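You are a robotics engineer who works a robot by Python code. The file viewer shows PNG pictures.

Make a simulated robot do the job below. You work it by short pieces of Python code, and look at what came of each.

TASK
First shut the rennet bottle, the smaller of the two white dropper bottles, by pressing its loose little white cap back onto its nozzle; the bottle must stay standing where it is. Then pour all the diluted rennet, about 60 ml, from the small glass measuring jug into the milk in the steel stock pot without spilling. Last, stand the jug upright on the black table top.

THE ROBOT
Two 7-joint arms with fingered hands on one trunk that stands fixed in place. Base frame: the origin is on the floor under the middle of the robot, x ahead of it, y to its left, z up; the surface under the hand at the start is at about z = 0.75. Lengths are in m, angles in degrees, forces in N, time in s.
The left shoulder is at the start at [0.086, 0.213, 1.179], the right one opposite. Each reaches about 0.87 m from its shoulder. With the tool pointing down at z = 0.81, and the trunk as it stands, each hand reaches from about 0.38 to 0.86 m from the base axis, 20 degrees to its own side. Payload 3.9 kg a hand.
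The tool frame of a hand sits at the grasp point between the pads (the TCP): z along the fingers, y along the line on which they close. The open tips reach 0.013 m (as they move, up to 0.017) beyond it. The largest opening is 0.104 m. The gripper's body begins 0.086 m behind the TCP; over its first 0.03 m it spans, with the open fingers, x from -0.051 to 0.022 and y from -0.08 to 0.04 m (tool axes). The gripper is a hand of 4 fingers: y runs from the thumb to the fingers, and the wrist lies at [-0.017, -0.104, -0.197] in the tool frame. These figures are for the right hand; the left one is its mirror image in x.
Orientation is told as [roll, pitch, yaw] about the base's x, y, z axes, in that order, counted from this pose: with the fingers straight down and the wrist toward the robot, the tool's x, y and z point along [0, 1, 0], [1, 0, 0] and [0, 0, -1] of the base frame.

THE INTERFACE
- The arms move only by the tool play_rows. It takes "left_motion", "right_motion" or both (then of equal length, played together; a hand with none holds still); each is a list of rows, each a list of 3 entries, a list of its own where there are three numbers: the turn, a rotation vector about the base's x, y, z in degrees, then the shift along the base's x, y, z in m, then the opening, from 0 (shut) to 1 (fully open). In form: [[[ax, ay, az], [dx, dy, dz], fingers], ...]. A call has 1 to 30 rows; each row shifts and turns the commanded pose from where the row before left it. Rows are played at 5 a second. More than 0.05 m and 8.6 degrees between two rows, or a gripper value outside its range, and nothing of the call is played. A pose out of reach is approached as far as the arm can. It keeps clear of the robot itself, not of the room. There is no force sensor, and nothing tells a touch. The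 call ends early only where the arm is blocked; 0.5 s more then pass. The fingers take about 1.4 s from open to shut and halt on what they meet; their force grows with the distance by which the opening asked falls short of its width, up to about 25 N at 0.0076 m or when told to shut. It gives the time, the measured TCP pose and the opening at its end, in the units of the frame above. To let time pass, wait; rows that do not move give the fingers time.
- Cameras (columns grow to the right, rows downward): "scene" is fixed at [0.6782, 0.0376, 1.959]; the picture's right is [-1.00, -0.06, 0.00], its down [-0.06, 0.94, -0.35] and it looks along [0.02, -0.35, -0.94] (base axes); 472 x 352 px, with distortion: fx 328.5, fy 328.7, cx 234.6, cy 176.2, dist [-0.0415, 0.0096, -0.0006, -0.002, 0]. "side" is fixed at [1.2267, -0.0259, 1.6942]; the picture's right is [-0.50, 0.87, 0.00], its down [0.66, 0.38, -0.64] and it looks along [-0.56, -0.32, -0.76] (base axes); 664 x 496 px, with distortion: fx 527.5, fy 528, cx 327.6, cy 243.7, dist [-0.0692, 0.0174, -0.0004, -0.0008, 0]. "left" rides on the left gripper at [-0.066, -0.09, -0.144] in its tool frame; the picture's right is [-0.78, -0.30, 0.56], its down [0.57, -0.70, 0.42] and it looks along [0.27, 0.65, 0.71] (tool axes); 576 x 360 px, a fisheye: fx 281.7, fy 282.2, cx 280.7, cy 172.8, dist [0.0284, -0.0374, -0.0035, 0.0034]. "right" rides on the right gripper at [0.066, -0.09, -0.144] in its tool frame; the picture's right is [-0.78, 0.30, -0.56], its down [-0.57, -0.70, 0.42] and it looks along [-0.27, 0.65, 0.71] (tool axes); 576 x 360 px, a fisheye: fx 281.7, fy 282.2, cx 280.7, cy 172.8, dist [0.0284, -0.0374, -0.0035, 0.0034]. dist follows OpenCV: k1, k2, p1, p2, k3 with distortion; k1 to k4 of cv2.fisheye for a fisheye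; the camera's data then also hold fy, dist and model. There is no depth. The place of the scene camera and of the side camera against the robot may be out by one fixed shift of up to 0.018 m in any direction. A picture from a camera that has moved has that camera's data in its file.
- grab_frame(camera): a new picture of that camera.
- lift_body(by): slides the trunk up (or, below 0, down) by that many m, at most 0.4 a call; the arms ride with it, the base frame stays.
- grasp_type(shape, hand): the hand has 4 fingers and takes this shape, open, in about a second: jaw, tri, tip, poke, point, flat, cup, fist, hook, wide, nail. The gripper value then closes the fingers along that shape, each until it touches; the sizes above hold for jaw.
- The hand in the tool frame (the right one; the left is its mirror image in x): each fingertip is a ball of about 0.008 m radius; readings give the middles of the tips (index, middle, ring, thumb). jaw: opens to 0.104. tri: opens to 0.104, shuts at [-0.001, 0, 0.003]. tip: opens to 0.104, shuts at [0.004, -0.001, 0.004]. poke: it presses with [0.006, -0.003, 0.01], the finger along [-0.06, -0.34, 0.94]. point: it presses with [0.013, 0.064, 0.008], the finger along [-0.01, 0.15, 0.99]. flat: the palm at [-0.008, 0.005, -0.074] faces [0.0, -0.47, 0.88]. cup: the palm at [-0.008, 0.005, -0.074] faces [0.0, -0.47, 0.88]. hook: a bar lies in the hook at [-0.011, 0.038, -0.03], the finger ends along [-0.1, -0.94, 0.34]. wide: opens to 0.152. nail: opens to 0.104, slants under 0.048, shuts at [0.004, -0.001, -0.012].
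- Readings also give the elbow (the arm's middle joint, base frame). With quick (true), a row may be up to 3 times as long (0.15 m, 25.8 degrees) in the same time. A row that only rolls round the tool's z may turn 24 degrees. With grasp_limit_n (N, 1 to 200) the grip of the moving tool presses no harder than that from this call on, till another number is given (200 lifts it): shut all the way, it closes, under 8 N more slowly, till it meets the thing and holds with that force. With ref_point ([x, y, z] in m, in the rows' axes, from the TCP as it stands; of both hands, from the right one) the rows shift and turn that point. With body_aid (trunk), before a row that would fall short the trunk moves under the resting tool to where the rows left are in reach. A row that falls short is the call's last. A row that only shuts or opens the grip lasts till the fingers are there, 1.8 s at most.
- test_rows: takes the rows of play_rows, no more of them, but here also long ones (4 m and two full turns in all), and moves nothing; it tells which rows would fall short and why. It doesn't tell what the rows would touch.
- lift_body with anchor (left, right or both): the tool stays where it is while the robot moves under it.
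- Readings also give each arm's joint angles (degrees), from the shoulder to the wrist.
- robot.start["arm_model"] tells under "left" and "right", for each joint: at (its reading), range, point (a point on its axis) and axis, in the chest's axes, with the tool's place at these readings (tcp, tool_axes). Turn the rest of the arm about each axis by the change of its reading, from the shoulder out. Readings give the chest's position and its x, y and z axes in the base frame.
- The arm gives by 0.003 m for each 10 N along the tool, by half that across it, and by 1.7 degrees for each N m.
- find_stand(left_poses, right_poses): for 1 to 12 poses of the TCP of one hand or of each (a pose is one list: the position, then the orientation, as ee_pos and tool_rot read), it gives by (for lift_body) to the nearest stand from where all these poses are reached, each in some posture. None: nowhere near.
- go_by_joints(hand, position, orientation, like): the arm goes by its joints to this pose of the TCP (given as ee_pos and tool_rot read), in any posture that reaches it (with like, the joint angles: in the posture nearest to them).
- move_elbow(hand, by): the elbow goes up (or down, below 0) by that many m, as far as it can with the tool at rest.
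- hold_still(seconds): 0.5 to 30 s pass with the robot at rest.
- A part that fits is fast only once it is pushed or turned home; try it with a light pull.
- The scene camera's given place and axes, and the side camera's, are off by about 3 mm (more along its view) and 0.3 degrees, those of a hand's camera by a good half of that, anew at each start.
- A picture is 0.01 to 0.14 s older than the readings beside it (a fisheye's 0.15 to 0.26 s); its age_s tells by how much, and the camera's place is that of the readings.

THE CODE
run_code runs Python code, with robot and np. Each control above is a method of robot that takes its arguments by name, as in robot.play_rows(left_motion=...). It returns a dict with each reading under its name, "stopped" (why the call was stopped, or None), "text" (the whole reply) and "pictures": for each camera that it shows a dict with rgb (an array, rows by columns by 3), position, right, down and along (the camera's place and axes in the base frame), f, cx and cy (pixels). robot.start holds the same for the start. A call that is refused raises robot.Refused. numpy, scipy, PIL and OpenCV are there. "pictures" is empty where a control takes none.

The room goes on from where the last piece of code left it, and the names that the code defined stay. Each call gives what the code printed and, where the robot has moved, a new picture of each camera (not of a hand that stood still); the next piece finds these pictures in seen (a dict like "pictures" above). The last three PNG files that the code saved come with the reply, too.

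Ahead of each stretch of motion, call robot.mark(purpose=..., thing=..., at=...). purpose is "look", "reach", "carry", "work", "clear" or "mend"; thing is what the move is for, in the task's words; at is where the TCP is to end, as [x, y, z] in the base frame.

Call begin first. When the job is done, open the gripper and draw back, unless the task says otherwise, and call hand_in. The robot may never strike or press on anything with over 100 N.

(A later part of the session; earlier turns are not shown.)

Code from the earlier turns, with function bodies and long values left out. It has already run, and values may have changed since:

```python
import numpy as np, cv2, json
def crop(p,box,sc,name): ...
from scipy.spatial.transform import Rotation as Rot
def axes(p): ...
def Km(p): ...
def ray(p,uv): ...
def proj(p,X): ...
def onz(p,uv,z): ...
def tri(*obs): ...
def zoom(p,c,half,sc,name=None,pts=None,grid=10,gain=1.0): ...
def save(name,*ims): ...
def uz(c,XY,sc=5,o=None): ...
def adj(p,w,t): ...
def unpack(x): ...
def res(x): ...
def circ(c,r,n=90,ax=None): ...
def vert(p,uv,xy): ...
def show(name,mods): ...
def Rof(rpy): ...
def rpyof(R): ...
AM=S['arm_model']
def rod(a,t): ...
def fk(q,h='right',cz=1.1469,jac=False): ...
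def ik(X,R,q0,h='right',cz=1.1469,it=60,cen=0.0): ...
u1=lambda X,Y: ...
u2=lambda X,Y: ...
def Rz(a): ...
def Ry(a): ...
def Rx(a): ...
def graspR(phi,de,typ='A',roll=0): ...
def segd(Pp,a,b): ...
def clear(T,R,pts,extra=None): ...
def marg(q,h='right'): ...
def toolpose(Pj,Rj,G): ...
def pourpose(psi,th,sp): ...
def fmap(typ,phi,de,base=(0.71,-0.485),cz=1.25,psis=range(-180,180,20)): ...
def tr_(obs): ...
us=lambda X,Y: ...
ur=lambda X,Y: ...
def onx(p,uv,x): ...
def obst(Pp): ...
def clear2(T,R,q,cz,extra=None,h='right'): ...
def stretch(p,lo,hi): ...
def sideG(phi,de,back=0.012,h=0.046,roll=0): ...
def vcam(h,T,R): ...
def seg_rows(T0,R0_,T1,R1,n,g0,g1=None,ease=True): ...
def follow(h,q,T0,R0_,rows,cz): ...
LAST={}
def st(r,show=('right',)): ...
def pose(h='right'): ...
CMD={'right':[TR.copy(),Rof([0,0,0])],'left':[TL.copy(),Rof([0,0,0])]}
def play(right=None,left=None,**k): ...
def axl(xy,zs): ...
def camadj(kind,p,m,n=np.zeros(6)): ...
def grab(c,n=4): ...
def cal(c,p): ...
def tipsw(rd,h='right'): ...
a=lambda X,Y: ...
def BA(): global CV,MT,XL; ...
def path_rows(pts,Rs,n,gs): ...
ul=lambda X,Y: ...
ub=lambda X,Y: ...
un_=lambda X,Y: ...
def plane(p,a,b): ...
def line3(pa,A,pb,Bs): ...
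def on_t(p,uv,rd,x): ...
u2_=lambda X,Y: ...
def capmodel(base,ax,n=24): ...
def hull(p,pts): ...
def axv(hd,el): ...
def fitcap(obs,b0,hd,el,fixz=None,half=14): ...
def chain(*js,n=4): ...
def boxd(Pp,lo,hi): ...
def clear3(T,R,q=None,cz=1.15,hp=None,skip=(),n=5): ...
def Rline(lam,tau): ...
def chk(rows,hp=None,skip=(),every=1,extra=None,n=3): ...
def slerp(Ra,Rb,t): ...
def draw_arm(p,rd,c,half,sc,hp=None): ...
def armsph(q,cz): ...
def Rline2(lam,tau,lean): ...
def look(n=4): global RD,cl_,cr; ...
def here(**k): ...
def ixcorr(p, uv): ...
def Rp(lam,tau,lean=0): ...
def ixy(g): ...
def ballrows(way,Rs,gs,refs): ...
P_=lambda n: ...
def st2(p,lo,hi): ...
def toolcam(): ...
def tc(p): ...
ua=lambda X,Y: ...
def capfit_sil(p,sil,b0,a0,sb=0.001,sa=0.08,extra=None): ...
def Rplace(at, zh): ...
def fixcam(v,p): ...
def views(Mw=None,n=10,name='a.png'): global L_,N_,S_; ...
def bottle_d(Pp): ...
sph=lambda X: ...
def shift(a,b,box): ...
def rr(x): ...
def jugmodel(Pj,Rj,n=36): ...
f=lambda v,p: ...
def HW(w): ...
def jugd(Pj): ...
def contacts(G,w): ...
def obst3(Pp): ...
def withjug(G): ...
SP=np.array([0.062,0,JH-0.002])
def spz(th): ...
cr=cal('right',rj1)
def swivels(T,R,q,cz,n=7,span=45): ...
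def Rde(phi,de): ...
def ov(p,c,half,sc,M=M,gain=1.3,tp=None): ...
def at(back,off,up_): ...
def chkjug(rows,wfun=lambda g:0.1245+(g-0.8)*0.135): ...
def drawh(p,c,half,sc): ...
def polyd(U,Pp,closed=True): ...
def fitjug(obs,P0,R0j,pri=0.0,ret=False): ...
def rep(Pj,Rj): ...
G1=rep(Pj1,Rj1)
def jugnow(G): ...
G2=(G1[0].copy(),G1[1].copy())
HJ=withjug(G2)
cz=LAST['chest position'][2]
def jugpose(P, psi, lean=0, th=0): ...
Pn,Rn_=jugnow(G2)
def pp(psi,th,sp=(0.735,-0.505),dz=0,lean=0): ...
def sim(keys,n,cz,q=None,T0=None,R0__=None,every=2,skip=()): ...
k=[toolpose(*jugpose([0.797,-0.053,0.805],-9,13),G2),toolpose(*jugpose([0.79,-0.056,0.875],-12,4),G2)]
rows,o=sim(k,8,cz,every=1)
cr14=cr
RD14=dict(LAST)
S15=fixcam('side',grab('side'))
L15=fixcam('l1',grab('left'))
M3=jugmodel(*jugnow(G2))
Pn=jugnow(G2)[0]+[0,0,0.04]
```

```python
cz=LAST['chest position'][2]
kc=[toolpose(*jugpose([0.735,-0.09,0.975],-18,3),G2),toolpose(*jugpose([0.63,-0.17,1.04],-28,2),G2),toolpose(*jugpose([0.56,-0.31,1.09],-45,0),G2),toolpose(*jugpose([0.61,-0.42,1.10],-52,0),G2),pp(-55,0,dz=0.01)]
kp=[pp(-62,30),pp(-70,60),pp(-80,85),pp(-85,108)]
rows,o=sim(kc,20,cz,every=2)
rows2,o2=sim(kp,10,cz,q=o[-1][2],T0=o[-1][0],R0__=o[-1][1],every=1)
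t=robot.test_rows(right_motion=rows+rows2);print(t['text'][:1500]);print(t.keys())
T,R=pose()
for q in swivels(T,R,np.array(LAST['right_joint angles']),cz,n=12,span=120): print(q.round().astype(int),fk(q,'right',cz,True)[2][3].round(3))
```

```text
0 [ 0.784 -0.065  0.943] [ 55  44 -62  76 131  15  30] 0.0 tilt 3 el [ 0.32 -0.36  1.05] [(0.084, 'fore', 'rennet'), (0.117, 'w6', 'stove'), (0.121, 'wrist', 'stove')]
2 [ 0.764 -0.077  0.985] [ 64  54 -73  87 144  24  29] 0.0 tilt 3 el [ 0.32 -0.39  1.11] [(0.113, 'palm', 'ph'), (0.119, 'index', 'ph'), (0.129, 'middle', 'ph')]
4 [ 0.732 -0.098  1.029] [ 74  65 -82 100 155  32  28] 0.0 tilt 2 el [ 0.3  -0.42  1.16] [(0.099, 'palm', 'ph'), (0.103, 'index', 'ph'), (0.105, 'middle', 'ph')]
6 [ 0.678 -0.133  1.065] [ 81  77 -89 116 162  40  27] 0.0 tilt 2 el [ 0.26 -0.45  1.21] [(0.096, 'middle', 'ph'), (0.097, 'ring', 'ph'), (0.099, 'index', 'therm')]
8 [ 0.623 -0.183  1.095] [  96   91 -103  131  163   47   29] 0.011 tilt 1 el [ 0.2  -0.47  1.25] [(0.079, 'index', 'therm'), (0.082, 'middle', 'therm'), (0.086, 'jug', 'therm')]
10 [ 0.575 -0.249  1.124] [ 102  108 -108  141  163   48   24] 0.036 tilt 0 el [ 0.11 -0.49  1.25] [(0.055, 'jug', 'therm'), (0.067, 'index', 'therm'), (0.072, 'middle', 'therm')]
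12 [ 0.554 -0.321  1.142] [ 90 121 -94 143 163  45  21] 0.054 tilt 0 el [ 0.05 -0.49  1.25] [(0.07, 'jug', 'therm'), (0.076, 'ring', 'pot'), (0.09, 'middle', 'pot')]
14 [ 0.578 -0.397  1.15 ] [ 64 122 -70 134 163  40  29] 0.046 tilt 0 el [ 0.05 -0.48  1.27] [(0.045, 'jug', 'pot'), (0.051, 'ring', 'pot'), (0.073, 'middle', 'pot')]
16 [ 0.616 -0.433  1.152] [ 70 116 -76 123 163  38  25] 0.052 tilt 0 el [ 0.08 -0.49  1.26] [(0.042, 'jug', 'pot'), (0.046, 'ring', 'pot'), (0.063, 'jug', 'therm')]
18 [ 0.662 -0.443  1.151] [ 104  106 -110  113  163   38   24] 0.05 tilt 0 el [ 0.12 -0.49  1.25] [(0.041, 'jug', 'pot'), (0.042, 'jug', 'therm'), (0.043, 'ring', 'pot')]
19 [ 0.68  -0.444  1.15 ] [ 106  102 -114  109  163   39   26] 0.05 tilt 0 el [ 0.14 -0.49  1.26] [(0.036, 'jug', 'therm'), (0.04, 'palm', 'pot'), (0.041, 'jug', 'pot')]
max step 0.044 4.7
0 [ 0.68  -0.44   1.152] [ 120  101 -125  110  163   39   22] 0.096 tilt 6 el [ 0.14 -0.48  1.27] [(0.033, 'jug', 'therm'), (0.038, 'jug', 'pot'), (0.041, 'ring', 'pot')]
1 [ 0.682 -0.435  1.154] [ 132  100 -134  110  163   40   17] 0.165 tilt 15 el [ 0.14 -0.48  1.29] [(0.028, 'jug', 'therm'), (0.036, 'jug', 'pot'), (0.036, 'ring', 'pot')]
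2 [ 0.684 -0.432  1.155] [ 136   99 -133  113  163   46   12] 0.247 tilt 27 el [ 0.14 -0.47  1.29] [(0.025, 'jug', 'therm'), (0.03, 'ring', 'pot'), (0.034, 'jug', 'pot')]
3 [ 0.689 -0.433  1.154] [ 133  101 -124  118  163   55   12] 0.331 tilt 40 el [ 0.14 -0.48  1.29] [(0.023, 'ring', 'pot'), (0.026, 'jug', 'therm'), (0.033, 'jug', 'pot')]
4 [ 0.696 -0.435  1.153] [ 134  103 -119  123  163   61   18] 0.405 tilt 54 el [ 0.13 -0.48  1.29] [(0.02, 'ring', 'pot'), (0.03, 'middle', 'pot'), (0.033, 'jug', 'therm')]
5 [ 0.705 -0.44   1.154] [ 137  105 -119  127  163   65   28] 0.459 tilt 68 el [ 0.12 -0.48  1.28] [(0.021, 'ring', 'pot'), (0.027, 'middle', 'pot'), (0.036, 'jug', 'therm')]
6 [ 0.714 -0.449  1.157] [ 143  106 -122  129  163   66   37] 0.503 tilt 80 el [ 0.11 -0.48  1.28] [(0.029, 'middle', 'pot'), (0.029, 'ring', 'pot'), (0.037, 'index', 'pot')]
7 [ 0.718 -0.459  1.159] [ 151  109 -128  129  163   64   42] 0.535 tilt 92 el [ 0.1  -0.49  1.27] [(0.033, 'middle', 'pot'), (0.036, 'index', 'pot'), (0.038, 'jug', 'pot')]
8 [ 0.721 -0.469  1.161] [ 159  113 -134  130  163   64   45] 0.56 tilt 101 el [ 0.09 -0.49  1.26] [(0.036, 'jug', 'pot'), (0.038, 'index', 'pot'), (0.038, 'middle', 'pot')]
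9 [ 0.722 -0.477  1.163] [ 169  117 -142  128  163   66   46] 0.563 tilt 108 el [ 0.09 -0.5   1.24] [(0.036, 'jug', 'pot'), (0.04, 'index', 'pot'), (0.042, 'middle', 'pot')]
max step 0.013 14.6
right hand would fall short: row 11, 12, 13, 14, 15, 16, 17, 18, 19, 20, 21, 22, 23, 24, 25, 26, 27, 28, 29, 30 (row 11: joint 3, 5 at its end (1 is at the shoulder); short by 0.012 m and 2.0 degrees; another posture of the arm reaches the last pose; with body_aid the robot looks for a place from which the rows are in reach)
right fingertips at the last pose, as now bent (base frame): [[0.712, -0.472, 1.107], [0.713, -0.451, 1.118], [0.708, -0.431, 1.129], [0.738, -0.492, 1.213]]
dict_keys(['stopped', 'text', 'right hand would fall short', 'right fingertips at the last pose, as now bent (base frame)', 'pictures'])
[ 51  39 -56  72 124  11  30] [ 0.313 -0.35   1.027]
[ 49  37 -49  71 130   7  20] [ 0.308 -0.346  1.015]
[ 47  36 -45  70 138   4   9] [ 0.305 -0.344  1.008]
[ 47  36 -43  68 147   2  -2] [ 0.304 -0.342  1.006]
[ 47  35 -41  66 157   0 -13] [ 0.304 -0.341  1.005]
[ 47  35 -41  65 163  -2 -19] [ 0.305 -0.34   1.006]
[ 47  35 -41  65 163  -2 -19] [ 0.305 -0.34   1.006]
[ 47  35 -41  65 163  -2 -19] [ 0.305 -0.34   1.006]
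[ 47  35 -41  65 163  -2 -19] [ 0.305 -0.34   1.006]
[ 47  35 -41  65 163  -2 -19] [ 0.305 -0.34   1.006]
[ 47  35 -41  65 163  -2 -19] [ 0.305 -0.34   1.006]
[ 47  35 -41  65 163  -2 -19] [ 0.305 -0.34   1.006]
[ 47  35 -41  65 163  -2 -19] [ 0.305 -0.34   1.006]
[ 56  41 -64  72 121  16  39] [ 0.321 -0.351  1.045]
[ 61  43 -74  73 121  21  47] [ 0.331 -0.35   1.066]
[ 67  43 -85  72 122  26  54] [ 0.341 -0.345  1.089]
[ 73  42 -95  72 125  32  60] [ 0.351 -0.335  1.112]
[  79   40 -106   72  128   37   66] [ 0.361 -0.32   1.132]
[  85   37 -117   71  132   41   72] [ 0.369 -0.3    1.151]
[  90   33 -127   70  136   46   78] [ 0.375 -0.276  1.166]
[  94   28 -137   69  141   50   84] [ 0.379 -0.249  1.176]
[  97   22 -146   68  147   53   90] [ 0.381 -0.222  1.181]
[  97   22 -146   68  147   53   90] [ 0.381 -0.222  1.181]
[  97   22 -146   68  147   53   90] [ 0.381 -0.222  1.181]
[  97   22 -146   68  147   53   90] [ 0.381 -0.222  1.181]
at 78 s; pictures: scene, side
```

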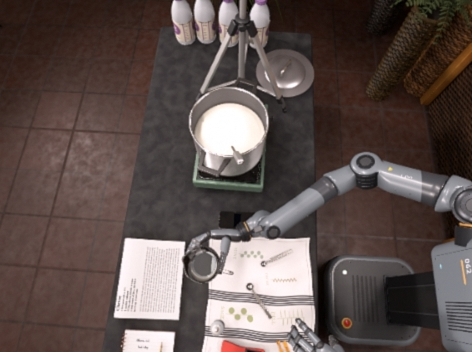

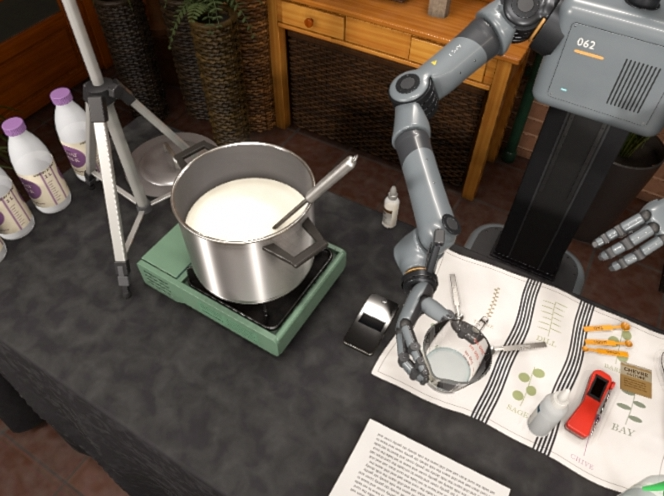

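```python
import itertools,time
qn=np.array(LAST['right_joint angles']);T0,R0c=CMD['right'][0].copy(),CMD['right'][1].copy()
# which simple model reproduces the last move?
def follow2(q,T,R,rows,cz,cen=0.0,sub=2,W=None):
    T=np.array(T,float);R=R.copy();out=[]
    for w,d,g in rows:
        for s in range(sub):
            T=T+np.array(d)/sub;R=Rot.from_rotvec(np.array(w)/sub,degrees=True).as_matrix()@R;q,e,pts=ik(T,R,q,'right',cz,cen=cen)
        out.append((T,R,q,e,pts))
    return out
Tp_,Rp_=np.array(RD14['right_ee_pos']),Rof(RD14['right_tool_rot'])
rl=path_rows([Tp_]+[x[0] for x in [toolpose(*jugpose([0.797,-0.053,0.805],-9,13),G2),toolpose(*jugpose([0.79,-0.056,0.875],-12,4),G2)]],[Rp_]+[x[1] for x in [toolpose(*jugpose([0.797,-0.053,0.805],-9,13),G2),toolpose(*jugpose([0.79,-0.056,0.875],-12,4),G2)]],8,[0]*3)
for cen in (0,0.003,0.01,0.03):
    print(cen,follow2(np.array(RD14['right_joint angles']),Tp_,Rp_,rl,cz,cen)[-1][2].round())
print(qn)
def longrow(A,B): return [Rot.from_matrix(B[1]@A[1].T).as_rotvec(degrees=True).tolist(),(B[0]-A[0]).tolist(),0.0]
tail=kc[1:]+kp
res=[];t0=time.time()
for P in ([0.78,-0.065,0.885],[0.74,-0.08,0.89],[0.76,-0.07,0.94]):
  for psi in (-40,-25,0,12):
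    for lean in (-12,4,20):
        k1=toolpose(*jugpose(P,psi,lean),G2);ks=[(T0,R0c),k1,kc[0]]+tail
        rows=[longrow(a,b) for a,b in zip(ks[:-1],ks[1:])]
        tx=robot.test_rows(right_motion=rows)['text'].split('\n')[0]
        q1=follow2(qn,T0,R0c,seg_rows(T0,R0c,*k1,4,0),cz,0,1)[-1][2]
        print(P,psi,lean,q1.round().astype(int),tx[:90])
print(time.time()-t0)
```

```text
0 [ 52.  39. -56.  72. 123.  11.  31.]
0.003 [ 52.  39. -57.  72. 123.  12.  32.]
0.01 [ 52.  40. -58.  72. 123.  12.  33.]
0.03 [ 34.  14. -18.  71.  57. -11.  56.]
[ 51.6  39.7 -56.3  72.6 124.9  11.6  29.7]
[0.78, -0.065, 0.885] -40 -12 [ 44  31 -53  79 128  49  24] right hand would fall short: row 4, 5, 6, 7, 8, 9, 10 (row 4: joint 3, 5 at its end (1 is 
[0.78, -0.065, 0.885] -40 4 [ 58  40 -67  82 155  52   9] right hand would fall short: row 4, 5, 6, 7, 8, 9, 10 (row 4: joint 3, 5 at its end (1 is 
[0.78, -0.065, 0.885] -40 20 [ 40  23 -28  81 163  44 -49] right hand would fall short: row 1, 2, 4, 5, 6, 7, 8, 9, 10 (row 1: joint 5 at its end (1 
[0.78, -0.065, 0.885] -25 -12 [ 40  34 -47  78 115  28  36] right hand would fall short: row 4, 5, 6, 7, 8, 9, 10 (row 4: joint 3, 5 at its end (1 is 
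[0.78, -0.065, 0.885] -25 4 [ 57  45 -66  81 148  32  16] right hand would fall short: row 4, 5, 6, 7, 8, 9, 10 (row 4: joint 3, 5 at its end (1 is 
[0.78, -0.065, 0.885] -25 20 [  85   44 -100   79  163   36   14] right hand would fall short: row 1, 2, 4, 5, 6, 7, 8, 9, 10 (row 1: joint 5 at its end (1 
[0.78, -0.065, 0.885] 0 -12 [ 40  14   1  53 115 -37   4] right hand would fall short: row 4, 5, 6, 7, 8, 9, 10 (row 4: joint 3, 5 at its end (1 is 
[0.78, -0.065, 0.885] 0 4 [ 41  26 -21  65 107 -23  19] every row is in reach
[0.78, -0.065, 0.885] 0 20 [ 64  46 -68  71 128  -2  27] right hand would fall short: row 4, 5, 6, 7, 8, 9, 10 (row 4: joint 3, 5 at its end (1 is 
[0.78, -0.065, 0.885] 12 -12 [ 63  13  36  13  91 -63 -10] every row is in reach
[0.78, -0.065, 0.885] 12 4 [ 51  20  -9  42 112 -48   2] every row is in reach
[0.78, -0.065, 0.885] 12 20 [ 52  30 -30  56 109 -35  12] every row is in reach
[0.74, -0.08, 0.89] -40 -12 [ 40  39 -54  92 131  54  22] right hand would fall short: row 4, 5, 6, 7, 8, 9, 10 (row 4: joint 3, 5 at its end (1 is 
[0.74, -0.08, 0.89] -40 4 [ 55  47 -67  94 156  57   8] right hand would fall short: row 4, 5, 6, 7, 8, 9, 10 (row 4: joint 3, 5 at its end (1 is 
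[0.74, -0.08, 0.89] -40 20 [ 33  27 -27  93 163  48 -51] right hand would fall short: row 1, 2, 4, 5, 6, 7, 8, 9, 10 (row 1: joint 5 at its end (1 
[0.74, -0.08, 0.89] -25 -12 [ 36  42 -49  90 121  32  33] right hand would fall short: row 4, 5, 6, 7, 8, 9, 10 (row 4: joint 3, 5 at its end (1 is 
[0.74, -0.08, 0.89] -25 4 [ 54  52 -66  93 150  36  14] right hand would fall short: row 4, 5, 6, 7, 8, 9, 10 (row 4: joint 3, 5 at its end (1 is 
[0.74, -0.08, 0.89] -25 20 [  87   52 -103   92  163   42   16] right hand would fall short: row 1, 2, 4, 5, 6, 7, 8, 9, 10 (row 1: joint 5 at its end (1 
[0.74, -0.08, 0.89] 0 -12 [ 29  19  -5  71 114 -31  12] right hand would fall short: row 4, 5, 6, 7, 8, 9, 10 (row 4: joint 3, 5 at its end (1 is 
[0.74, -0.08, 0.89] 0 4 [ 35  37 -29  80 108 -15  28] every row is in reach
[0.74, -0.08, 0.89] 0 20 [ 65  56 -75  84 137   4  23] right hand would fall short: row 4, 5, 6, 7, 8, 9, 10 (row 4: joint 3, 5 at its end (1 is 
[0.74, -0.08, 0.89] 12 -12 [ 40  19  -1  52 119 -51   6] right hand would fall short: row 4, 5, 6, 7, 8, 9, 10 (row 4: joint 3, 5 at its end (1 is 
[0.74, -0.08, 0.89] 12 4 [ 39  27 -14  65 112 -41  13] every row is in reach
[0.74, -0.08, 0.89] 12 20 [ 46  41 -37  74 112 -28  20] every row is in reach
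[0.76, -0.07, 0.94] -40 -12 [ 47  41 -55  92 140  54  18] right hand would fall short: row 4, 5, 6, 7, 8, 9, 10 (row 4: joint 3, 5 at its end (1 is 
[0.76, -0.07, 0.94] -40 4 [ 60  47 -64  93 163  56   2] right hand would fall short: row 4, 5, 6, 7, 8, 9, 10 (row 4: joint 3, 5 at its end (1 is 
[0.76, -0.07, 0.94] -40 20 [ 31  10  -8  91 163  45 -77] right hand would fall short: row 1, 2, 4, 5, 6, 7, 8, 9, 10 (row 1: joint 5 at its end (1 
[0.76, -0.07, 0.94] -25 -12 [ 44  45 -51  91 133  33  27] right hand would fall short: row 4, 5, 6, 7, 8, 9, 10 (row 4: joint 3, 5 at its end (1 is 
[0.76, -0.07, 0.94] -25 4 [ 63  53 -69  92 160  36  12] right hand would fall short: row 4, 5, 6, 7, 8, 9, 10 (row 4: joint 3, 5 at its end (1 is 
[0.76, -0.07, 0.94] -25 20 [ 105   45 -120   90  163   40   28] right hand would fall short: row 1, 2, 4, 5, 6, 7, 8, 9, 10 (row 1: joint 5 at its end (1 
[0.76, -0.07, 0.94] 0 -12 [ 34  22 -10  73 111 -26  22] every row is in reach
[0.76, -0.07, 0.94] 0 4 [ 47  45 -43  80 118  -8  33] right hand would fall short: row 4, 5, 6, 7, 8, 9, 10 (row 4: joint 3, 5 at its end (1 is 
[0.76, -0.07, 0.94] 0 20 [ 76  56 -82  82 146   3  23] right hand would fall short: row 4, 5, 6, 7, 8, 9, 10 (row 4: joint 3, 5 at its end (1 is 
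[0.76, -0.07, 0.94] 12 -12 [ 44  21  -4  54 117 -47  13] right hand would fall short: row 4, 5, 6, 7, 8, 9, 10 (row 4: joint 3, 5 at its end (1 is 
[0.76, -0.07, 0.94] 12 4 [ 45  30 -19  64 113 -39  19] every row is in reach
[0.76, -0.07, 0.94] 12 20 [ 55  44 -45  72 117 -26  24] every row is in reach
10.798634052276611
at 78 s; pictures: scene, side
```

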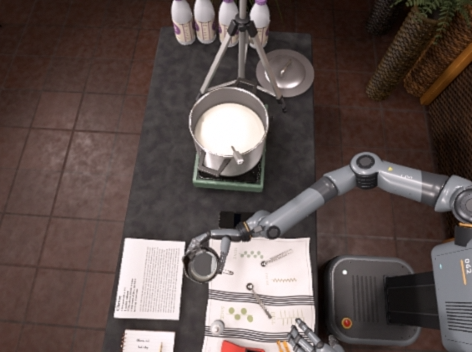

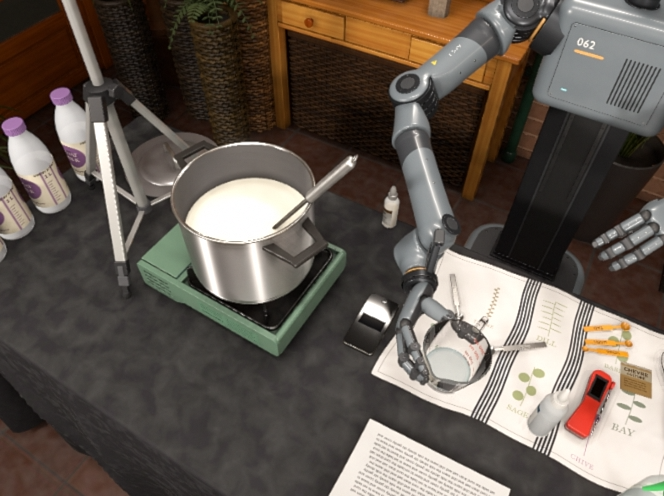

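```python
def sim2(keys,n,q=None,T0=None,R0__=None,every=1,skip=(),cz_=None,cen=0.0,hp=None,quiet=False):
    cz_=LAST['chest position'][2] if cz_ is None else cz_
    T0=CMD['right'][0] if T0 is None else T0;R0__=CMD['right'][1] if R0__ is None else R0__
    rows=path_rows([T0]+[k[0] for k in keys],[R0__]+[k[1] for k in keys],n,[0]*(len(keys)+1))
    o=follow2(np.array(LAST['right_joint angles']) if q is None else q,T0,R0__,rows,cz_,cen)
    if not quiet:
      for i,(T,R,q,e,pts) in enumerate(o):
        Rj=R@G2[1].T
        if i%every==0 or i==len(o)-1: print(i,T.round(3),q.round().astype(int),round(e,3),'tilt',int(np.degrees(np.arccos(np.clip(Rj[2,2],-1,1)))),'el',pts[3].round(2),clear3(T,R,q,cz_,hp or HJ,skip,2))
      print('max step',max(np.linalg.norm(r[1]) for r in rows).round(3),max(np.linalg.norm(r[0]) for r in rows).round(1))
    return rows,o
J_=lambda P,psi,lean=0:toolpose(*jugpose(P,psi,lean),G2)
for A,B in (((0.775,-0.055,0.905,6,0),(0.73,-0.075,1.00,2,2)),((0.775,-0.055,0.905,3,-2),(0.73,-0.075,1.00,-3,2))):
    kc=[J_(A[:3],*A[3:]),J_(B[:3],*B[3:]),J_([0.63,-0.16,1.06],-20,2),J_([0.56,-0.31,1.095],-42),J_([0.61,-0.42,1.10],-52),pp(-55,0,dz=0.01)]
    rows,o=sim2(kc,30,every=2)
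    rows2,o2=sim2(kp,12,q=o[-1][2],T0=o[-1][0],R0__=o[-1][1],every=2)
    print(robot.test_rows(right_motion=rows)['text'][:200])
    ks=[(T0,R0c)]+kc+kp
    print(robot.test_rows(right_motion=[longrow(a,b) for a,b in zip(ks[:-1],ks[1:])])['text'][:200])
```

```text
0 [ 0.789 -0.062  0.928] [ 46  34 -45  70 109   2  36] 0.0 tilt 3 el [ 0.3  -0.34  1.  ] [(0.051, 'fore', 'rennet'), (0.102, 'w6', 'stove')]
2 [ 0.786 -0.063  0.935] [ 41  22 -18  62 108 -23  17] 0.0 tilt 1 el [ 0.29 -0.3   0.97] [(0.042, 'fore', 'rennet'), (0.085, 'w6', 'stove')]
4 [ 0.78  -0.064  0.949] [ 43  22 -14  58 112 -34  12] 0.0 tilt 0 el [ 0.3  -0.29  0.98] [(0.049, 'fore', 'rennet'), (0.078, 'w6', 'stove')]
6 [ 0.768 -0.068  0.979] [ 41  27 -19  68 109 -30  22] 0.0 tilt 0 el [ 0.29 -0.32  0.98] [(0.052, 'fore', 'rennet'), (0.085, 'w6', 'pot')]
8 [ 0.744 -0.077  1.033] [ 40  41 -30  86  98 -17  49] 0.0 tilt 1 el [ 0.28 -0.38  1.  ] [(0.087, 'fore', 'rennet'), (0.093, 'w6', 'pot')]
10 [ 0.71  -0.095  1.07 ] [ 32  44 -28 100  58 -15  88] 0.0 tilt 2 el [ 0.24 -0.4   0.99] [(0.095, 'palm', 'ph'), (0.103, 'fore', 'rennet')]
12 [ 0.663 -0.131  1.095] [ 18  34 -14 115  31 -29 101] 0.0 tilt 2 el [ 0.19 -0.37  0.93] [(0.08, 'index', 'therm'), (0.082, 'palm', 'therm')]
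14 [ 0.623 -0.175  1.115] [  9  29  -8 127  17 -38 107] 0.0 tilt 1 el [ 0.15 -0.36  0.9 ] [(0.071, 'index', 'therm'), (0.074, 'middle', 'therm')]
16 [ 0.587 -0.226  1.131] [  3  26  -2 135  10 -43 110] 0.0 tilt 1 el [ 0.11 -0.35  0.89] [(0.055, 'jug', 'therm'), (0.057, 'index', 'therm')]
18 [ 0.56  -0.283  1.143] [ -2  25   5 139   8 -46 111] 0.0 tilt 0 el [ 0.09 -0.35  0.89] [(0.064, 'jug', 'therm'), (0.081, 'index', 'therm')]
20 [ 0.556 -0.337  1.148] [ -3  26  11 138   9 -46 112] 0.0 tilt 0 el [ 0.08 -0.35  0.89] [(0.071, 'ring', 'pot'), (0.072, 'jug', 'therm')]
22 [ 0.576 -0.393  1.151] [  0  28  16 132  10 -45 112] 0.0 tilt 0 el [ 0.1  -0.37  0.9 ] [(0.047, 'jug', 'pot'), (0.052, 'ring', 'pot')]
24 [ 0.602 -0.427  1.152] [  4  29  17 124   9 -44 111] 0.0 tilt 0 el [ 0.12 -0.37  0.9 ] [(0.042, 'jug', 'pot'), (0.048, 'ring', 'pot')]
26 [ 0.634 -0.439  1.151] [ 10  29  15 117   6 -43 112] 0.0 tilt 0 el [ 0.15 -0.37  0.91] [(0.042, 'jug', 'pot'), (0.045, 'ring', 'pot')]
28 [ 0.667 -0.444  1.151] [ 16  28  14 110   4 -41 112] 0.0 tilt 0 el [ 0.18 -0.36  0.91] [(0.04, 'jug', 'therm'), (0.041, 'jug', 'pot')]
29 [ 0.68  -0.444  1.15 ] [ 18  28  13 107   3 -40 112] 0.0 tilt 0 el [ 0.19 -0.36  0.92] [(0.036, 'jug', 'therm'), (0.04, 'palm', 'pot')]
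max step 0.033 5.5
0 [ 0.68  -0.441  1.152] [ 20  27  13 108   3 -47 114] 0.0 tilt 4 el [ 0.2  -0.35  0.92] [(0.034, 'jug', 'therm'), (0.039, 'jug', 'pot')]
2 [ 0.683 -0.433  1.154] [ 27  26  13 109   3 -67 122] 0.0 tilt 21 el [ 0.23 -0.34  0.93] [(0.026, 'jug', 'therm'), (0.033, 'ring', 'pot')]
4 [ 0.69  -0.433  1.154] [ 38  24  16 103   6 -87 132] 0.0 tilt 43 el [ 0.28 -0.32  0.97] [(0.022, 'ring', 'pot'), (0.027, 'jug', 'therm')]
6 [ 0.703 -0.439  1.154] [  50   23   21   92    9 -100  145] 0.0 tilt 66 el [ 0.32 -0.31  1.01] [(0.021, 'ring', 'pot'), (0.027, 'middle', 'pot')]
8 [ 0.716 -0.454  1.158] [  61   24   28   79   11 -106  157] 0.0 tilt 86 el [ 0.35 -0.3   1.06] [(0.03, 'middle', 'pot'), (0.033, 'ring', 'pot')]
10 [ 0.722 -0.471  1.162] [  67   27   36   69   15 -108  165] 0.0 tilt 103 el [ 0.36 -0.31  1.1 ] [(0.036, 'jug', 'pot'), (0.038, 'index', 'pot')]
11 [ 0.722 -0.477  1.163] [  69   28   38   65   17 -109  167] 0.0 tilt 107 el [ 0.36 -0.31  1.11] [(0.036, 'jug', 'pot'), (0.04, 'index', 'pot')]
max step 0.011 12.2
every row is in reach
right fingertips at the last pose, as now bent (base frame): [[0.703, -0.494, 1.162], [0.703, -0.49, 1.139], [0.699, -0.488, 1.116], [0.662, -0.392, 1.151]]
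every row is in reach
right fingertips at the last pose, as now bent (base frame): [[0.712, -0.472, 1.107], [0.713, -0.451, 1.118], [0.709, -0.431, 1.129], [0.738, -0.492, 1.213]]
0 [ 0.789 -0.063  0.929] [ 45  34 -44  70 109   3  36] 0.0 tilt 2 el [ 0.3  -0.34  1.  ] [(0.051, 'fore', 'rennet'), (0.102, 'w6', 'stove')]
2 [ 0.785 -0.064  0.937] [ 40  22 -17  64 107 -22  17] 0.0 tilt 0 el [ 0.29 -0.29  0.96] [(0.04, 'fore', 'rennet'), (0.085, 'w6', 'stove')]
4 [ 0.778 -0.066  0.953] [ 41  22 -14  62 111 -30  15] 0.0 tilt 1 el [ 0.29 -0.3   0.97] [(0.042, 'fore', 'rennet'), (0.08, 'w6', 'stove')]
6 [ 0.763 -0.071  0.989] [ 39  31 -23  76 105 -21  32] 0.0 tilt 0 el [ 0.28 -0.33  0.97] [(0.051, 'fore', 'rennet'), (0.096, 'w6', 'pot')]
8 [ 0.738 -0.08   1.041] [ 36  39 -30  92  62 -13  80] 0.0 tilt 1 el [ 0.26 -0.37  0.98] [(0.08, 'fore', 'rennet'), (0.102, 'palm', 'ph')]
10 [ 0.704 -0.099  1.074] [ 26  32 -19 104  41 -24  91] 0.0 tilt 2 el [ 0.23 -0.36  0.94] [(0.086, 'fore', 'rennet'), (0.1, 'palm', 'ph')]
12 [ 0.658 -0.136  1.098] [ 16  28 -11 117  27 -34  99] 0.0 tilt 2 el [ 0.18 -0.35  0.91] [(0.08, 'index', 'therm'), (0.083, 'palm', 'therm')]
14 [ 0.619 -0.18   1.116] [  9  26  -6 128  18 -40 103] 0.0 tilt 1 el [ 0.15 -0.34  0.89] [(0.07, 'index', 'therm'), (0.072, 'middle', 'therm')]
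16 [ 0.584 -0.231  1.132] [  3  24  -1 136  12 -45 106] 0.0 tilt 1 el [ 0.11 -0.34  0.88] [(0.054, 'jug', 'therm'), (0.058, 'index', 'therm')]
18 [ 0.559 -0.286  1.143] [ -2  23   6 140   9 -47 108] 0.0 tilt 0 el [ 0.09 -0.34  0.88] [(0.066, 'jug', 'therm'), (0.082, 'middle', 'therm')]
20 [ 0.556 -0.34   1.148] [ -2  23  12 138  10 -47 108] 0.0 tilt 0 el [ 0.09 -0.34  0.88] [(0.07, 'ring', 'pot'), (0.072, 'jug', 'therm')]
22 [ 0.577 -0.396  1.151] [  1  25  17 131  11 -46 108] 0.0 tilt 0 el [ 0.1  -0.35  0.89] [(0.046, 'jug', 'pot'), (0.052, 'ring', 'pot')]
24 [ 0.603 -0.427  1.152] [  6  27  18 124  10 -45 108] 0.0 tilt 0 el [ 0.13 -0.36  0.9 ] [(0.042, 'jug', 'pot'), (0.048, 'ring', 'pot')]
26 [ 0.635 -0.439  1.151] [ 11  26  16 117   7 -44 108] 0.0 tilt 0 el [ 0.16 -0.36  0.9 ] [(0.042, 'jug', 'pot'), (0.045, 'ring', 'pot')]
28 [ 0.667 -0.444  1.151] [ 17  26  15 110   4 -42 109] 0.0 tilt 0 el [ 0.18 -0.35  0.91] [(0.04, 'jug', 'therm'), (0.041, 'jug', 'pot')]
29 [ 0.68  -0.444  1.15 ] [ 19  26  15 107   3 -41 109] 0.0 tilt 0 el [ 0.2  -0.35  0.91] [(0.036, 'jug', 'therm'), (0.04, 'palm', 'pot')]
max step 0.033 4.2
0 [ 0.68  -0.441  1.152] [ 21  25  15 108   3 -48 111] 0.0 tilt 4 el [ 0.2  -0.34  0.92] [(0.034, 'jug', 'therm'), (0.039, 'jug', 'pot')]
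2 [ 0.683 -0.433  1.154] [ 28  23  15 109   2 -67 119] 0.0 tilt 21 el [ 0.24 -0.33  0.93] [(0.026, 'jug', 'therm'), (0.033, 'ring', 'pot')]
4 [ 0.69  -0.433  1.154] [ 39  22  18 103   4 -88 130] 0.0 tilt 43 el [ 0.29 -0.31  0.97] [(0.022, 'ring', 'pot'), (0.027, 'jug', 'therm')]
6 [ 0.703 -0.439  1.154] [  52   21   23   92    6 -101  143] 0.0 tilt 66 el [ 0.33 -0.3   1.01] [(0.021, 'ring', 'pot'), (0.027, 'middle', 'pot')]
8 [ 0.716 -0.454  1.158] [  62   22   30   79    8 -106  156] 0.0 tilt 86 el [ 0.35 -0.29  1.06] [(0.03, 'middle', 'pot'), (0.033, 'ring', 'pot')]
10 [ 0.722 -0.471  1.162] [  69   26   38   68   12 -108  163] 0.0 tilt 103 el [ 0.36 -0.3   1.1 ] [(0.036, 'jug', 'pot'), (0.038, 'index', 'pot')]
11 [ 0.722 -0.477  1.163] [  71   27   40   65   14 -109  166] 0.0 tilt 108 el [ 0.36 -0.31  1.11] [(0.036, 'jug', 'pot'), (0.04, 'index', 'pot')]
max step 0.011 12.2
every row is in reach
right fingertips at the last pose, as now bent (base frame): [[0.703, -0.494, 1.162], [0.703, -0.49, 1.139], [0.699, -0.488, 1.116], [0.662, -0.392, 1.151]]
every row is in reach
right fingertips at the last pose, as now bent (base frame): [[0.712, -0.472, 1.107], [0.713, -0.451, 1.118], [0.709, -0.431, 1.129], [0.739, -0.492, 1.213]]
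at 78 s; pictures: scene, side
```

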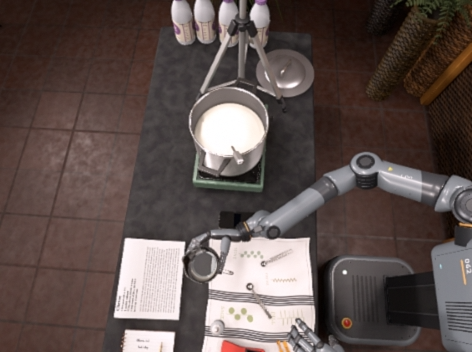

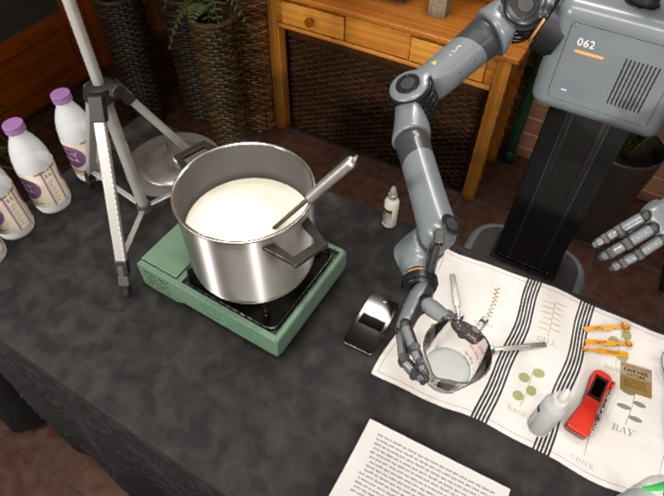

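```python
def evalp(kc,kp,cz_,q0_=None,T0_=None):
    rows,o=sim2(kc,30,quiet=True,cz_=cz_,T0=T0_)
    rows2,o2=sim2(kp,12,q=o[-1][2],T0=o[-1][0],R0__=o[-1][1],quiet=True,cz_=cz_)
    Q=np.array([x[2] for x in o+o2]);rg=AM['right']['rg']
    mg=np.minimum(Q-rg[:,0],rg[:,1]-Q).min(0)
    c=min(clear3(T,R,q,cz_,HJ,(),1)[0] for T,R,q,e,pts in o[20:]+o2)
    return mg.round().astype(int),Q[-1].round().astype(int),c,round(max(x[3] for x in o+o2),4)
base=[J_((0.775,-0.055,0.905),5,-1),J_((0.73,-0.075,1.00),-1,2),J_([0.635,-0.16,1.06],-20,2),J_([0.565,-0.31,1.095],-42),J_([0.61,-0.43,1.10],-52)]
for sp_ in ((0.735,-0.515),(0.745,-0.53)):
  for ps in ((-55,-62,-70,-80,-85),(-55,-55,-55,-55,-55),(-60,-65,-70,-70,-70),(-65,-80,-90,-100,-100),(-45,-45,-45,-40,-40)):
    kc=base+[pp(ps[0],0,sp_,dz=0.01)];kp=[pp(p_,t_,sp_) for p_,t_ in zip(ps[1:],(30,60,85,104))]
    print(sp_,ps,*evalp(kc,kp,cz))
```

```text
(0.735, -0.515) (-55, -62, -70, -80, -85) [ 64  44 103   5  53   7   7] [  68   28   36   66   15 -108  165] (0.02, 'ring', 'pot') 0.0002
(0.735, -0.515) (-55, -55, -55, -55, -55) [ 64  44 103   5  53   3  32] [  80   50   19   29   45 -108  137] (0.02, 'ring', 'pot') 0.0002
(0.735, -0.515) (-60, -65, -70, -70, -70) [ 64  42 103   5  53   3  23] [  74   34   41   54   18 -112  149] (0.02, 'ring', 'pot') 0.0002
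(0.735, -0.515) (-65, -80, -90, -100, -100) [64 30 98  5 53 15  4] [  77   15   49   67  -14 -100  168] (0.015, 'jug', 'therm') 0.0002
(0.735, -0.515) (-45, -45, -45, -40, -40) [ 64  44 103   5  53   6  41] [  82   63  -26   28   91 -109  129] (0.02, 'ring', 'pot') 0.0378
(0.745, -0.53) (-55, -62, -70, -80, -85) [ 64  44 103   5  53  10   8] [  70   32   35   60   17 -105  164] (0.02, 'ring', 'pot') 0.0002
(0.745, -0.53) (-55, -55, -55, -55, -55) [ 64  44 103   5  53   7  31] [ 80  64 -27  30  92 -98 141] (0.02, 'ring', 'pot') 0.0122
(0.745, -0.53) (-60, -65, -70, -70, -70) [ 64  44 104   5  53   7  24] [  77   38   38   45   20 -108  148] (0.02, 'ring', 'pot') 0.0002
(0.745, -0.53) (-65, -80, -90, -100, -100) [64 32 98  5 53 18  4] [ 78  19  49  61 -13 -97 168] (0.02, 'ring', 'pot') 0.0001
(0.745, -0.53) (-45, -45, -45, -40, -40) [ 64  44 103   5  53   6  43] [  81   64  -26   30   92 -109  129] (0.02, 'ring', 'pot') 0.0537
at 78 s; pictures: none, as the robot has not moved
```

```python
for dz in (0.10,0.13):
  T0_=CMD['right'][0]+[0,0,dz]
  for psA,psB,psC,lnB in ((5,0,-20,2),(6,4,-12,6),(8,6,-8,8)):
    base=[J_((0.772,-0.053,0.90+dz),psA,0),J_((0.72,-0.06,0.965+dz),psB,lnB),J_([0.63,-0.13,1.095],psC,lnB),J_([0.565,-0.30,1.10],-40,2),J_([0.61,-0.43,1.10],-52)]
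    ps=(-55,-62,-70,-78,-82);sp_=(0.74,-0.52)
    kc=base+[pp(ps[0],0,sp_,dz=0.01)];kp=[pp(p_,t_,sp_) for p_,t_ in zip(ps[1:],(30,60,85,104))]
    print(dz,psA,psB,psC,lnB,*evalp(kc,kp,cz+dz,T0_=T0_))
    rows,o=sim2(kc,30,quiet=True,cz_=cz+dz,T0=T0_)
    print('    ',[(int(x[2][4]),int(x[2][5])) for x in o[:20:2]],min(clear3(T,R,q,cz+dz,HJ,(),1)[0] for T,R,q,e,pts in o[:22]))
```

```text
0.1 5 0 -20 2 [ 55  32 100  10  53  13  19] [  63   21   47   67    8 -102  153] (0.02, 'ring', 'pot') 0.0002
     [(108, 1), (107, -23), (110, -31), (106, -24), (64, -9), (34, -24), (15, -31), (8, -34), (7, -34), (8, -33)] (0.05, 'jug', 'pot')
0.1 6 4 -12 6 [ 54  35 102  10  53  13  17] [  61   22   45   68   11 -102  155] (0.02, 'ring', 'pot') 0.0002
     [(107, 1), (107, -23), (111, -33), (107, -28), (87, -13), (49, -19), (30, -28), (18, -32), (10, -33), (7, -32)] (0.051, 'jug', 'pot')
0.1 8 6 -8 8 [ 54  35 103  10  52  13  17] [  61   22   44   68   12 -102  155] (0.02, 'ring', 'pot') 0.0002
     [(106, 0), (107, -24), (111, -36), (109, -34), (93, -20), (61, -17), (39, -25), (25, -30), (13, -32), (7, -32)] (0.05, 'w6', 'therm')
0.13 5 0 -20 2 [52 28 98 12 53 15 21] [  61   18   49   67    7 -100  151] (0.02, 'ring', 'pot') 0.0002
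     [(108, 1), (107, -23), (110, -31), (106, -24), (65, -9), (35, -21), (16, -27), (10, -29), (8, -29), (9, -28)] (0.048, 'w6', 'therm')
0.13 6 4 -12 6 [52 30 99 12 53 15 21] [  60   19   48   68    8 -100  151] (0.02, 'ring', 'pot') 0.0002
     [(107, 1), (107, -23), (111, -33), (107, -28), (87, -13), (50, -18), (30, -25), (19, -28), (12, -28), (8, -28)] (0.044, 'w6', 'therm')
0.13 8 6 -8 8 [52 30 99 12 52 15 21] [  60   19   48   68    8 -100  151] (0.02, 'ring', 'pot') 0.0002
     [(106, 0), (107, -24), (111, -36), (109, -34), (93, -20), (62, -16), (39, -23), (26, -27), (14, -28), (8, -28)] (0.034, 'w6', 'therm')
at 78 s; pictures: none, as the robot has not moved
```

```python
cr15=cr;RD15=dict(LAST);cz0=LAST['chest position'][2]
robot.mark(purpose='carry',thing='measuring jug',at=[0.685,-0.459,1.15])
r=st(robot.lift_body(by=0.10))
dzb=LAST['chest position'][2]-cz0;print(dzb)
for h in ('right','left'): CMD[h][0]=CMD[h][0]+[0,0,0.10]
cz=LAST['chest position'][2]
print(CMD['right'][0],pose()[0],np.degrees(Rot.from_matrix(CMD['right'][1]@pose()[1].T).magnitude()))
look()
print(np.array(LAST['right_fingertips'])-np.array(RD15['right_fingertips']))
dz=0.10;psA,psB,psC,lnB=7,5,-10,6
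base=[J_((0.772,-0.053,0.90+dz),psA,0),J_((0.72,-0.06,0.965+dz),psB,lnB),J_([0.625,-0.13,1.095],psC,lnB),J_([0.555,-0.30,1.105],-40,2),J_([0.605,-0.435,1.105],-52)]
ps=(-55,-62,-70,-78,-82);sp_=(0.74,-0.52)
kc=base+[pp(ps[0],0,sp_,dz=0.015)];kp=[pp(p_,t_,sp_,dz=0.004) for p_,t_ in zip(ps[1:],(30,60,85,104))]
rows,o=sim2(kc,30,every=2)
print(robot.test_rows(right_motion=rows)['text'][:100])
ks=[tuple(CMD['right'])]+kc+kp
print(robot.test_rows(right_motion=[longrow(a,b) for a,b in zip(ks[:-1],ks[1:])])['text'][:100])
save('a.png',zoom(cr15,(275,235),(110,120),3,gain=1.3),zoom(cr,(275,235),(110,120),3,gain=1.3))
```

```text
stopped: None clock 80.1 chest [0.001, -0.0001, 1.2472]
right [0.7886, -0.0613, 1.0267] [87.8, -0.2, -25.2] w 0.0917 q [51.6, 39.7, -56.5, 72.5, 124.3, 11.7, 30.3] elbow [0.313, -0.3489, 1.1271]
  tips [[0.0116, 0.0551, 0.0034], [-0.0106, 0.0509, 0.0052], [-0.0335, 0.0479, -0.0001], [0.0001, -0.0549, 0.003]]
0.10020000000000007
[ 0.7893864  -0.0624173   1.02727988] [ 0.7886 -0.0613  1.0267] 0.05391788679450414
[[0. 0. 0.]
 [0. 0. 0.]
 [0. 0. 0.]
 [0. 0. 0.]]
0 [ 0.789 -0.062  1.028] [ 45  33 -43  70 106   1  37] 0.0 tilt 2 el [ 0.3  -0.33  1.09] [(0.108, 'wrist', 'ph'), (0.112, 'w6', 'ph')]
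2 [ 0.786 -0.063  1.032] [ 41  21 -16  61 107 -25  15] 0.0 tilt 1 el [ 0.29 -0.29  1.06] [(0.084, 'wrist', 'ph'), (0.085, 'w6', 'therm')]
4 [ 0.779 -0.063  1.044] [ 44  21 -12  56 111 -35  11] 0.0 tilt 0 el [ 0.3  -0.29  1.08] [(0.057, 'w6', 'therm'), (0.06, 'fore', 'therm')]
6 [ 0.762 -0.063  1.07 ] [ 40  26 -18  68 108 -31  21] 0.0 tilt 1 el [ 0.29 -0.32  1.07] [(0.06, 'w6', 'therm'), (0.063, 'fore', 'therm')]
8 [ 0.724 -0.064  1.116] [ 38  42 -32  90  91 -17  53] 0.0 tilt 5 el [ 0.27 -0.38  1.1 ] [(0.068, 'w6', 'therm'), (0.07, 'wrist', 'therm')]
10 [ 0.677 -0.085  1.135] [ 25  42 -26 106  54 -19  84] 0.0 tilt 6 el [ 0.22 -0.4   1.06] [(0.089, 'palm', 'therm'), (0.101, 'index', 'therm')]
12 [ 0.629 -0.13   1.147] [ 10  36 -15 120  35 -27  93] 0.0 tilt 6 el [ 0.15 -0.38  1.02] [(0.078, 'palm', 'therm'), (0.079, 'index', 'therm')]
14 [ 0.594 -0.179  1.152] [ -1  29  -8 129  22 -32  97] 0.0 tilt 5 el [ 0.09 -0.36  0.99] [(0.068, 'middle', 'therm'), (0.074, 'index', 'therm')]
16 [ 0.565 -0.239  1.156] [-10  22  -2 135  12 -33 100] 0.0 tilt 3 el [ 0.05 -0.33  0.98] [(0.066, 'jug', 'therm'), (0.067, 'index', 'therm')]
18 [ 0.55  -0.299  1.157] [-13  17   3 136   8 -33 101] 0.0 tilt 2 el [ 0.03 -0.31  0.97] [(0.072, 'jug', 'therm'), (0.093, 'middle', 'therm')]
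20 [ 0.558 -0.361  1.157] [-12  17  10 132   9 -32 102] 0.0 tilt 1 el [ 0.04 -0.31  0.97] [(0.07, 'ring', 'pot'), (0.074, 'jug', 'pot')]
22 [ 0.578 -0.418  1.157] [ -7  19  15 124  11 -30 103] 0.0 tilt 0 el [ 0.06 -0.33  0.98] [(0.048, 'jug', 'pot'), (0.056, 'ring', 'pot')]
24 [ 0.602 -0.444  1.157] [ -2  19  17 118   9 -30 103] 0.0 tilt 0 el [ 0.09 -0.33  0.98] [(0.047, 'jug', 'pot'), (0.053, 'ring', 'pot')]
26 [ 0.637 -0.455  1.156] [  5  19  17 111   6 -29 103] 0.0 tilt 0 el [ 0.12 -0.32  0.98] [(0.046, 'jug', 'pot'), (0.049, 'ring', 'pot')]
28 [ 0.672 -0.459  1.156] [ 11  18  17 103   4 -28 102] 0.0 tilt 0 el [ 0.16 -0.32  0.99] [(0.046, 'jug', 'pot'), (0.047, 'palm', 'pot')]
29 [ 0.685 -0.459  1.155] [ 14  18  17 100   3 -27 102] 0.0 tilt 0 el [ 0.17 -0.32  0.99] [(0.044, 'palm', 'pot'), (0.046, 'jug', 'pot')]
max step 0.034 5.7
every row is in reach
right fingertips at the last pose, as now bent (base frame): [[0.708, -0.509, 
every row is in reach
right fingertips at the last pose, as now bent (base frame): [[0.715, -0.487,
at 80 s; pictures: scene, right, left, side, a.png
```

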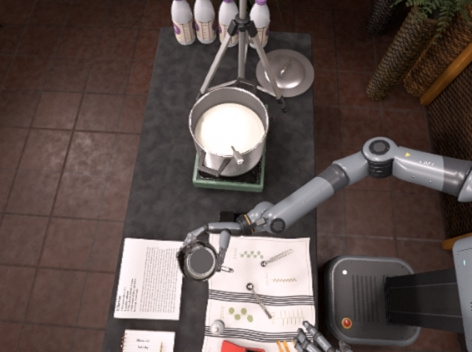

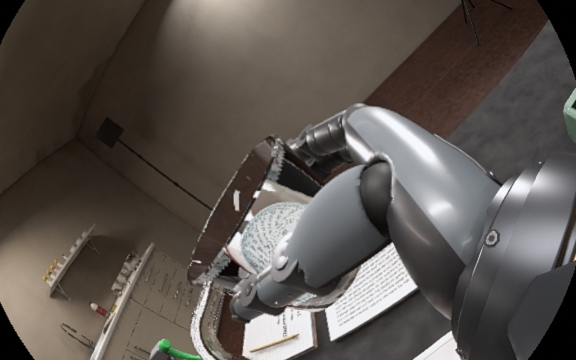

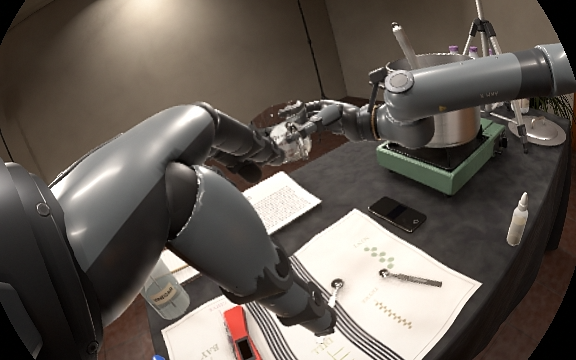

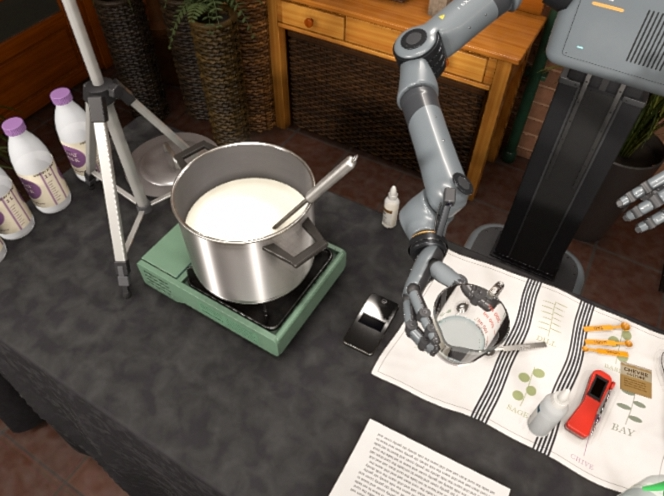

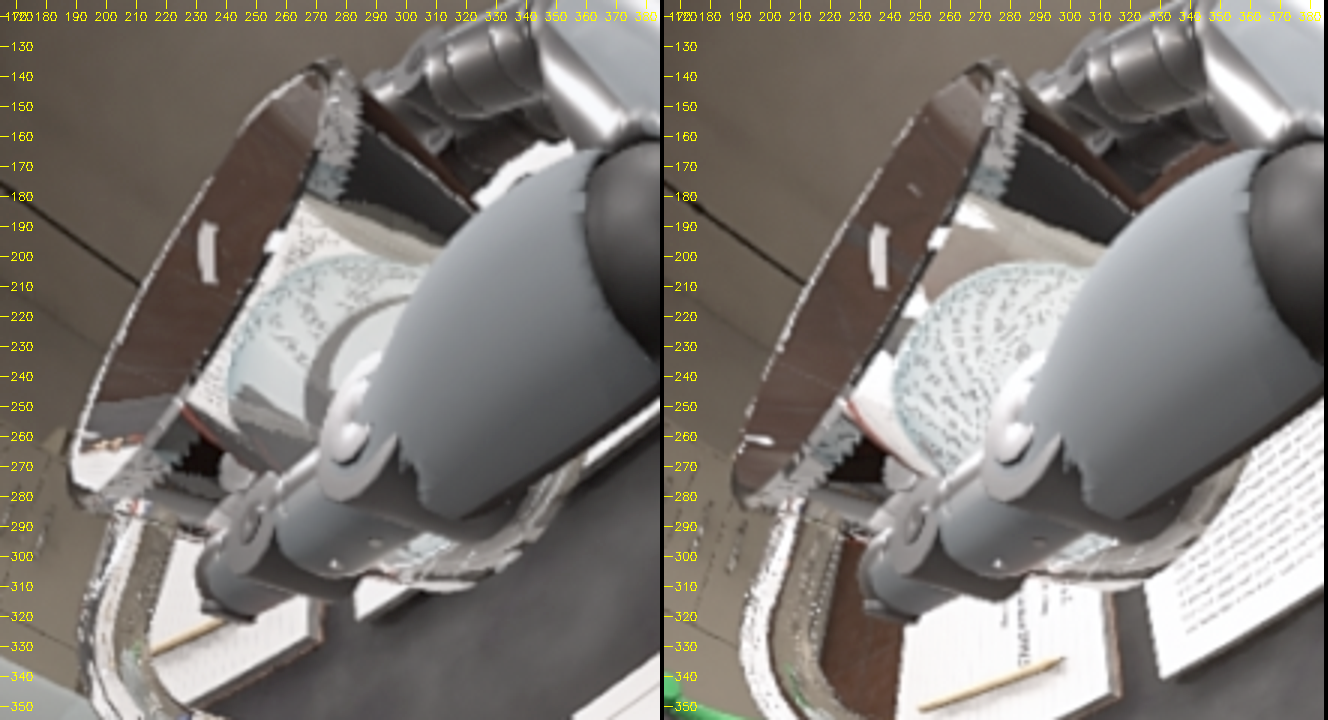

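```python
cr16=cr;RD16=dict(LAST)
r=play(right=rows)
print(here(hp=HJ))
look();S17=fixcam('side',grab('side'));N17=fixcam('scene',grab('scene'))
print(np.array(LAST['right_fingertips'])-np.array(RD16['right_fingertips']))
M3=jugmodel(*jugnow(G2));Pn=jugnow(G2)[0]+[0,0,0.04]
t_=np.linspace(0,2*np.pi,48);prim=np.c_[0.7414+0.123*np.cos(t_),-0.483+0.123*np.sin(t_),0*t_+1.053]
save('a.png',zoom(cr16,(275,235),(110,120),3,gain=1.3),zoom(cr,(275,235),(110,120),3,gain=1.3))
save('b.png',ov(S17,(280,190),(130,110),3,M=M3,tp=prim),ov(N17,(245,135),(75,70),5,M=M3,tp=prim))
```

```text
stopped: None clock 87.4 chest [0.0005, -0.0004, 1.2475]
right [0.6835, -0.4613, 1.155] [91.6, 0.4, -67.8] w 0.092 q [14.4, 15.8, 18.6, 101.1, 6.1, -28.2, 96.6] elbow [0.174, -0.3069, 0.9893]
  tips [[0.0116, 0.0551, 0.0034], [-0.0106, 0.0509, 0.0052], [-0.0344, 0.0487, 0.0016], [-0.0011, -0.0541, 0.0035]]
[(0.044, 'palm', 'pot'), (0.045, 'jug', 'pot'), (0.046, 'ring', 'pot'), (0.052, 'jug', 'therm'), (0.072, 'middle', 'pot')]
[[ 0.      0.      0.    ]
 [ 0.      0.      0.    ]
 [-0.0009  0.0008  0.0017]
 [-0.0012  0.0008  0.0005]]
at 87 s; pictures: scene, right, side, a.png, b.png
```

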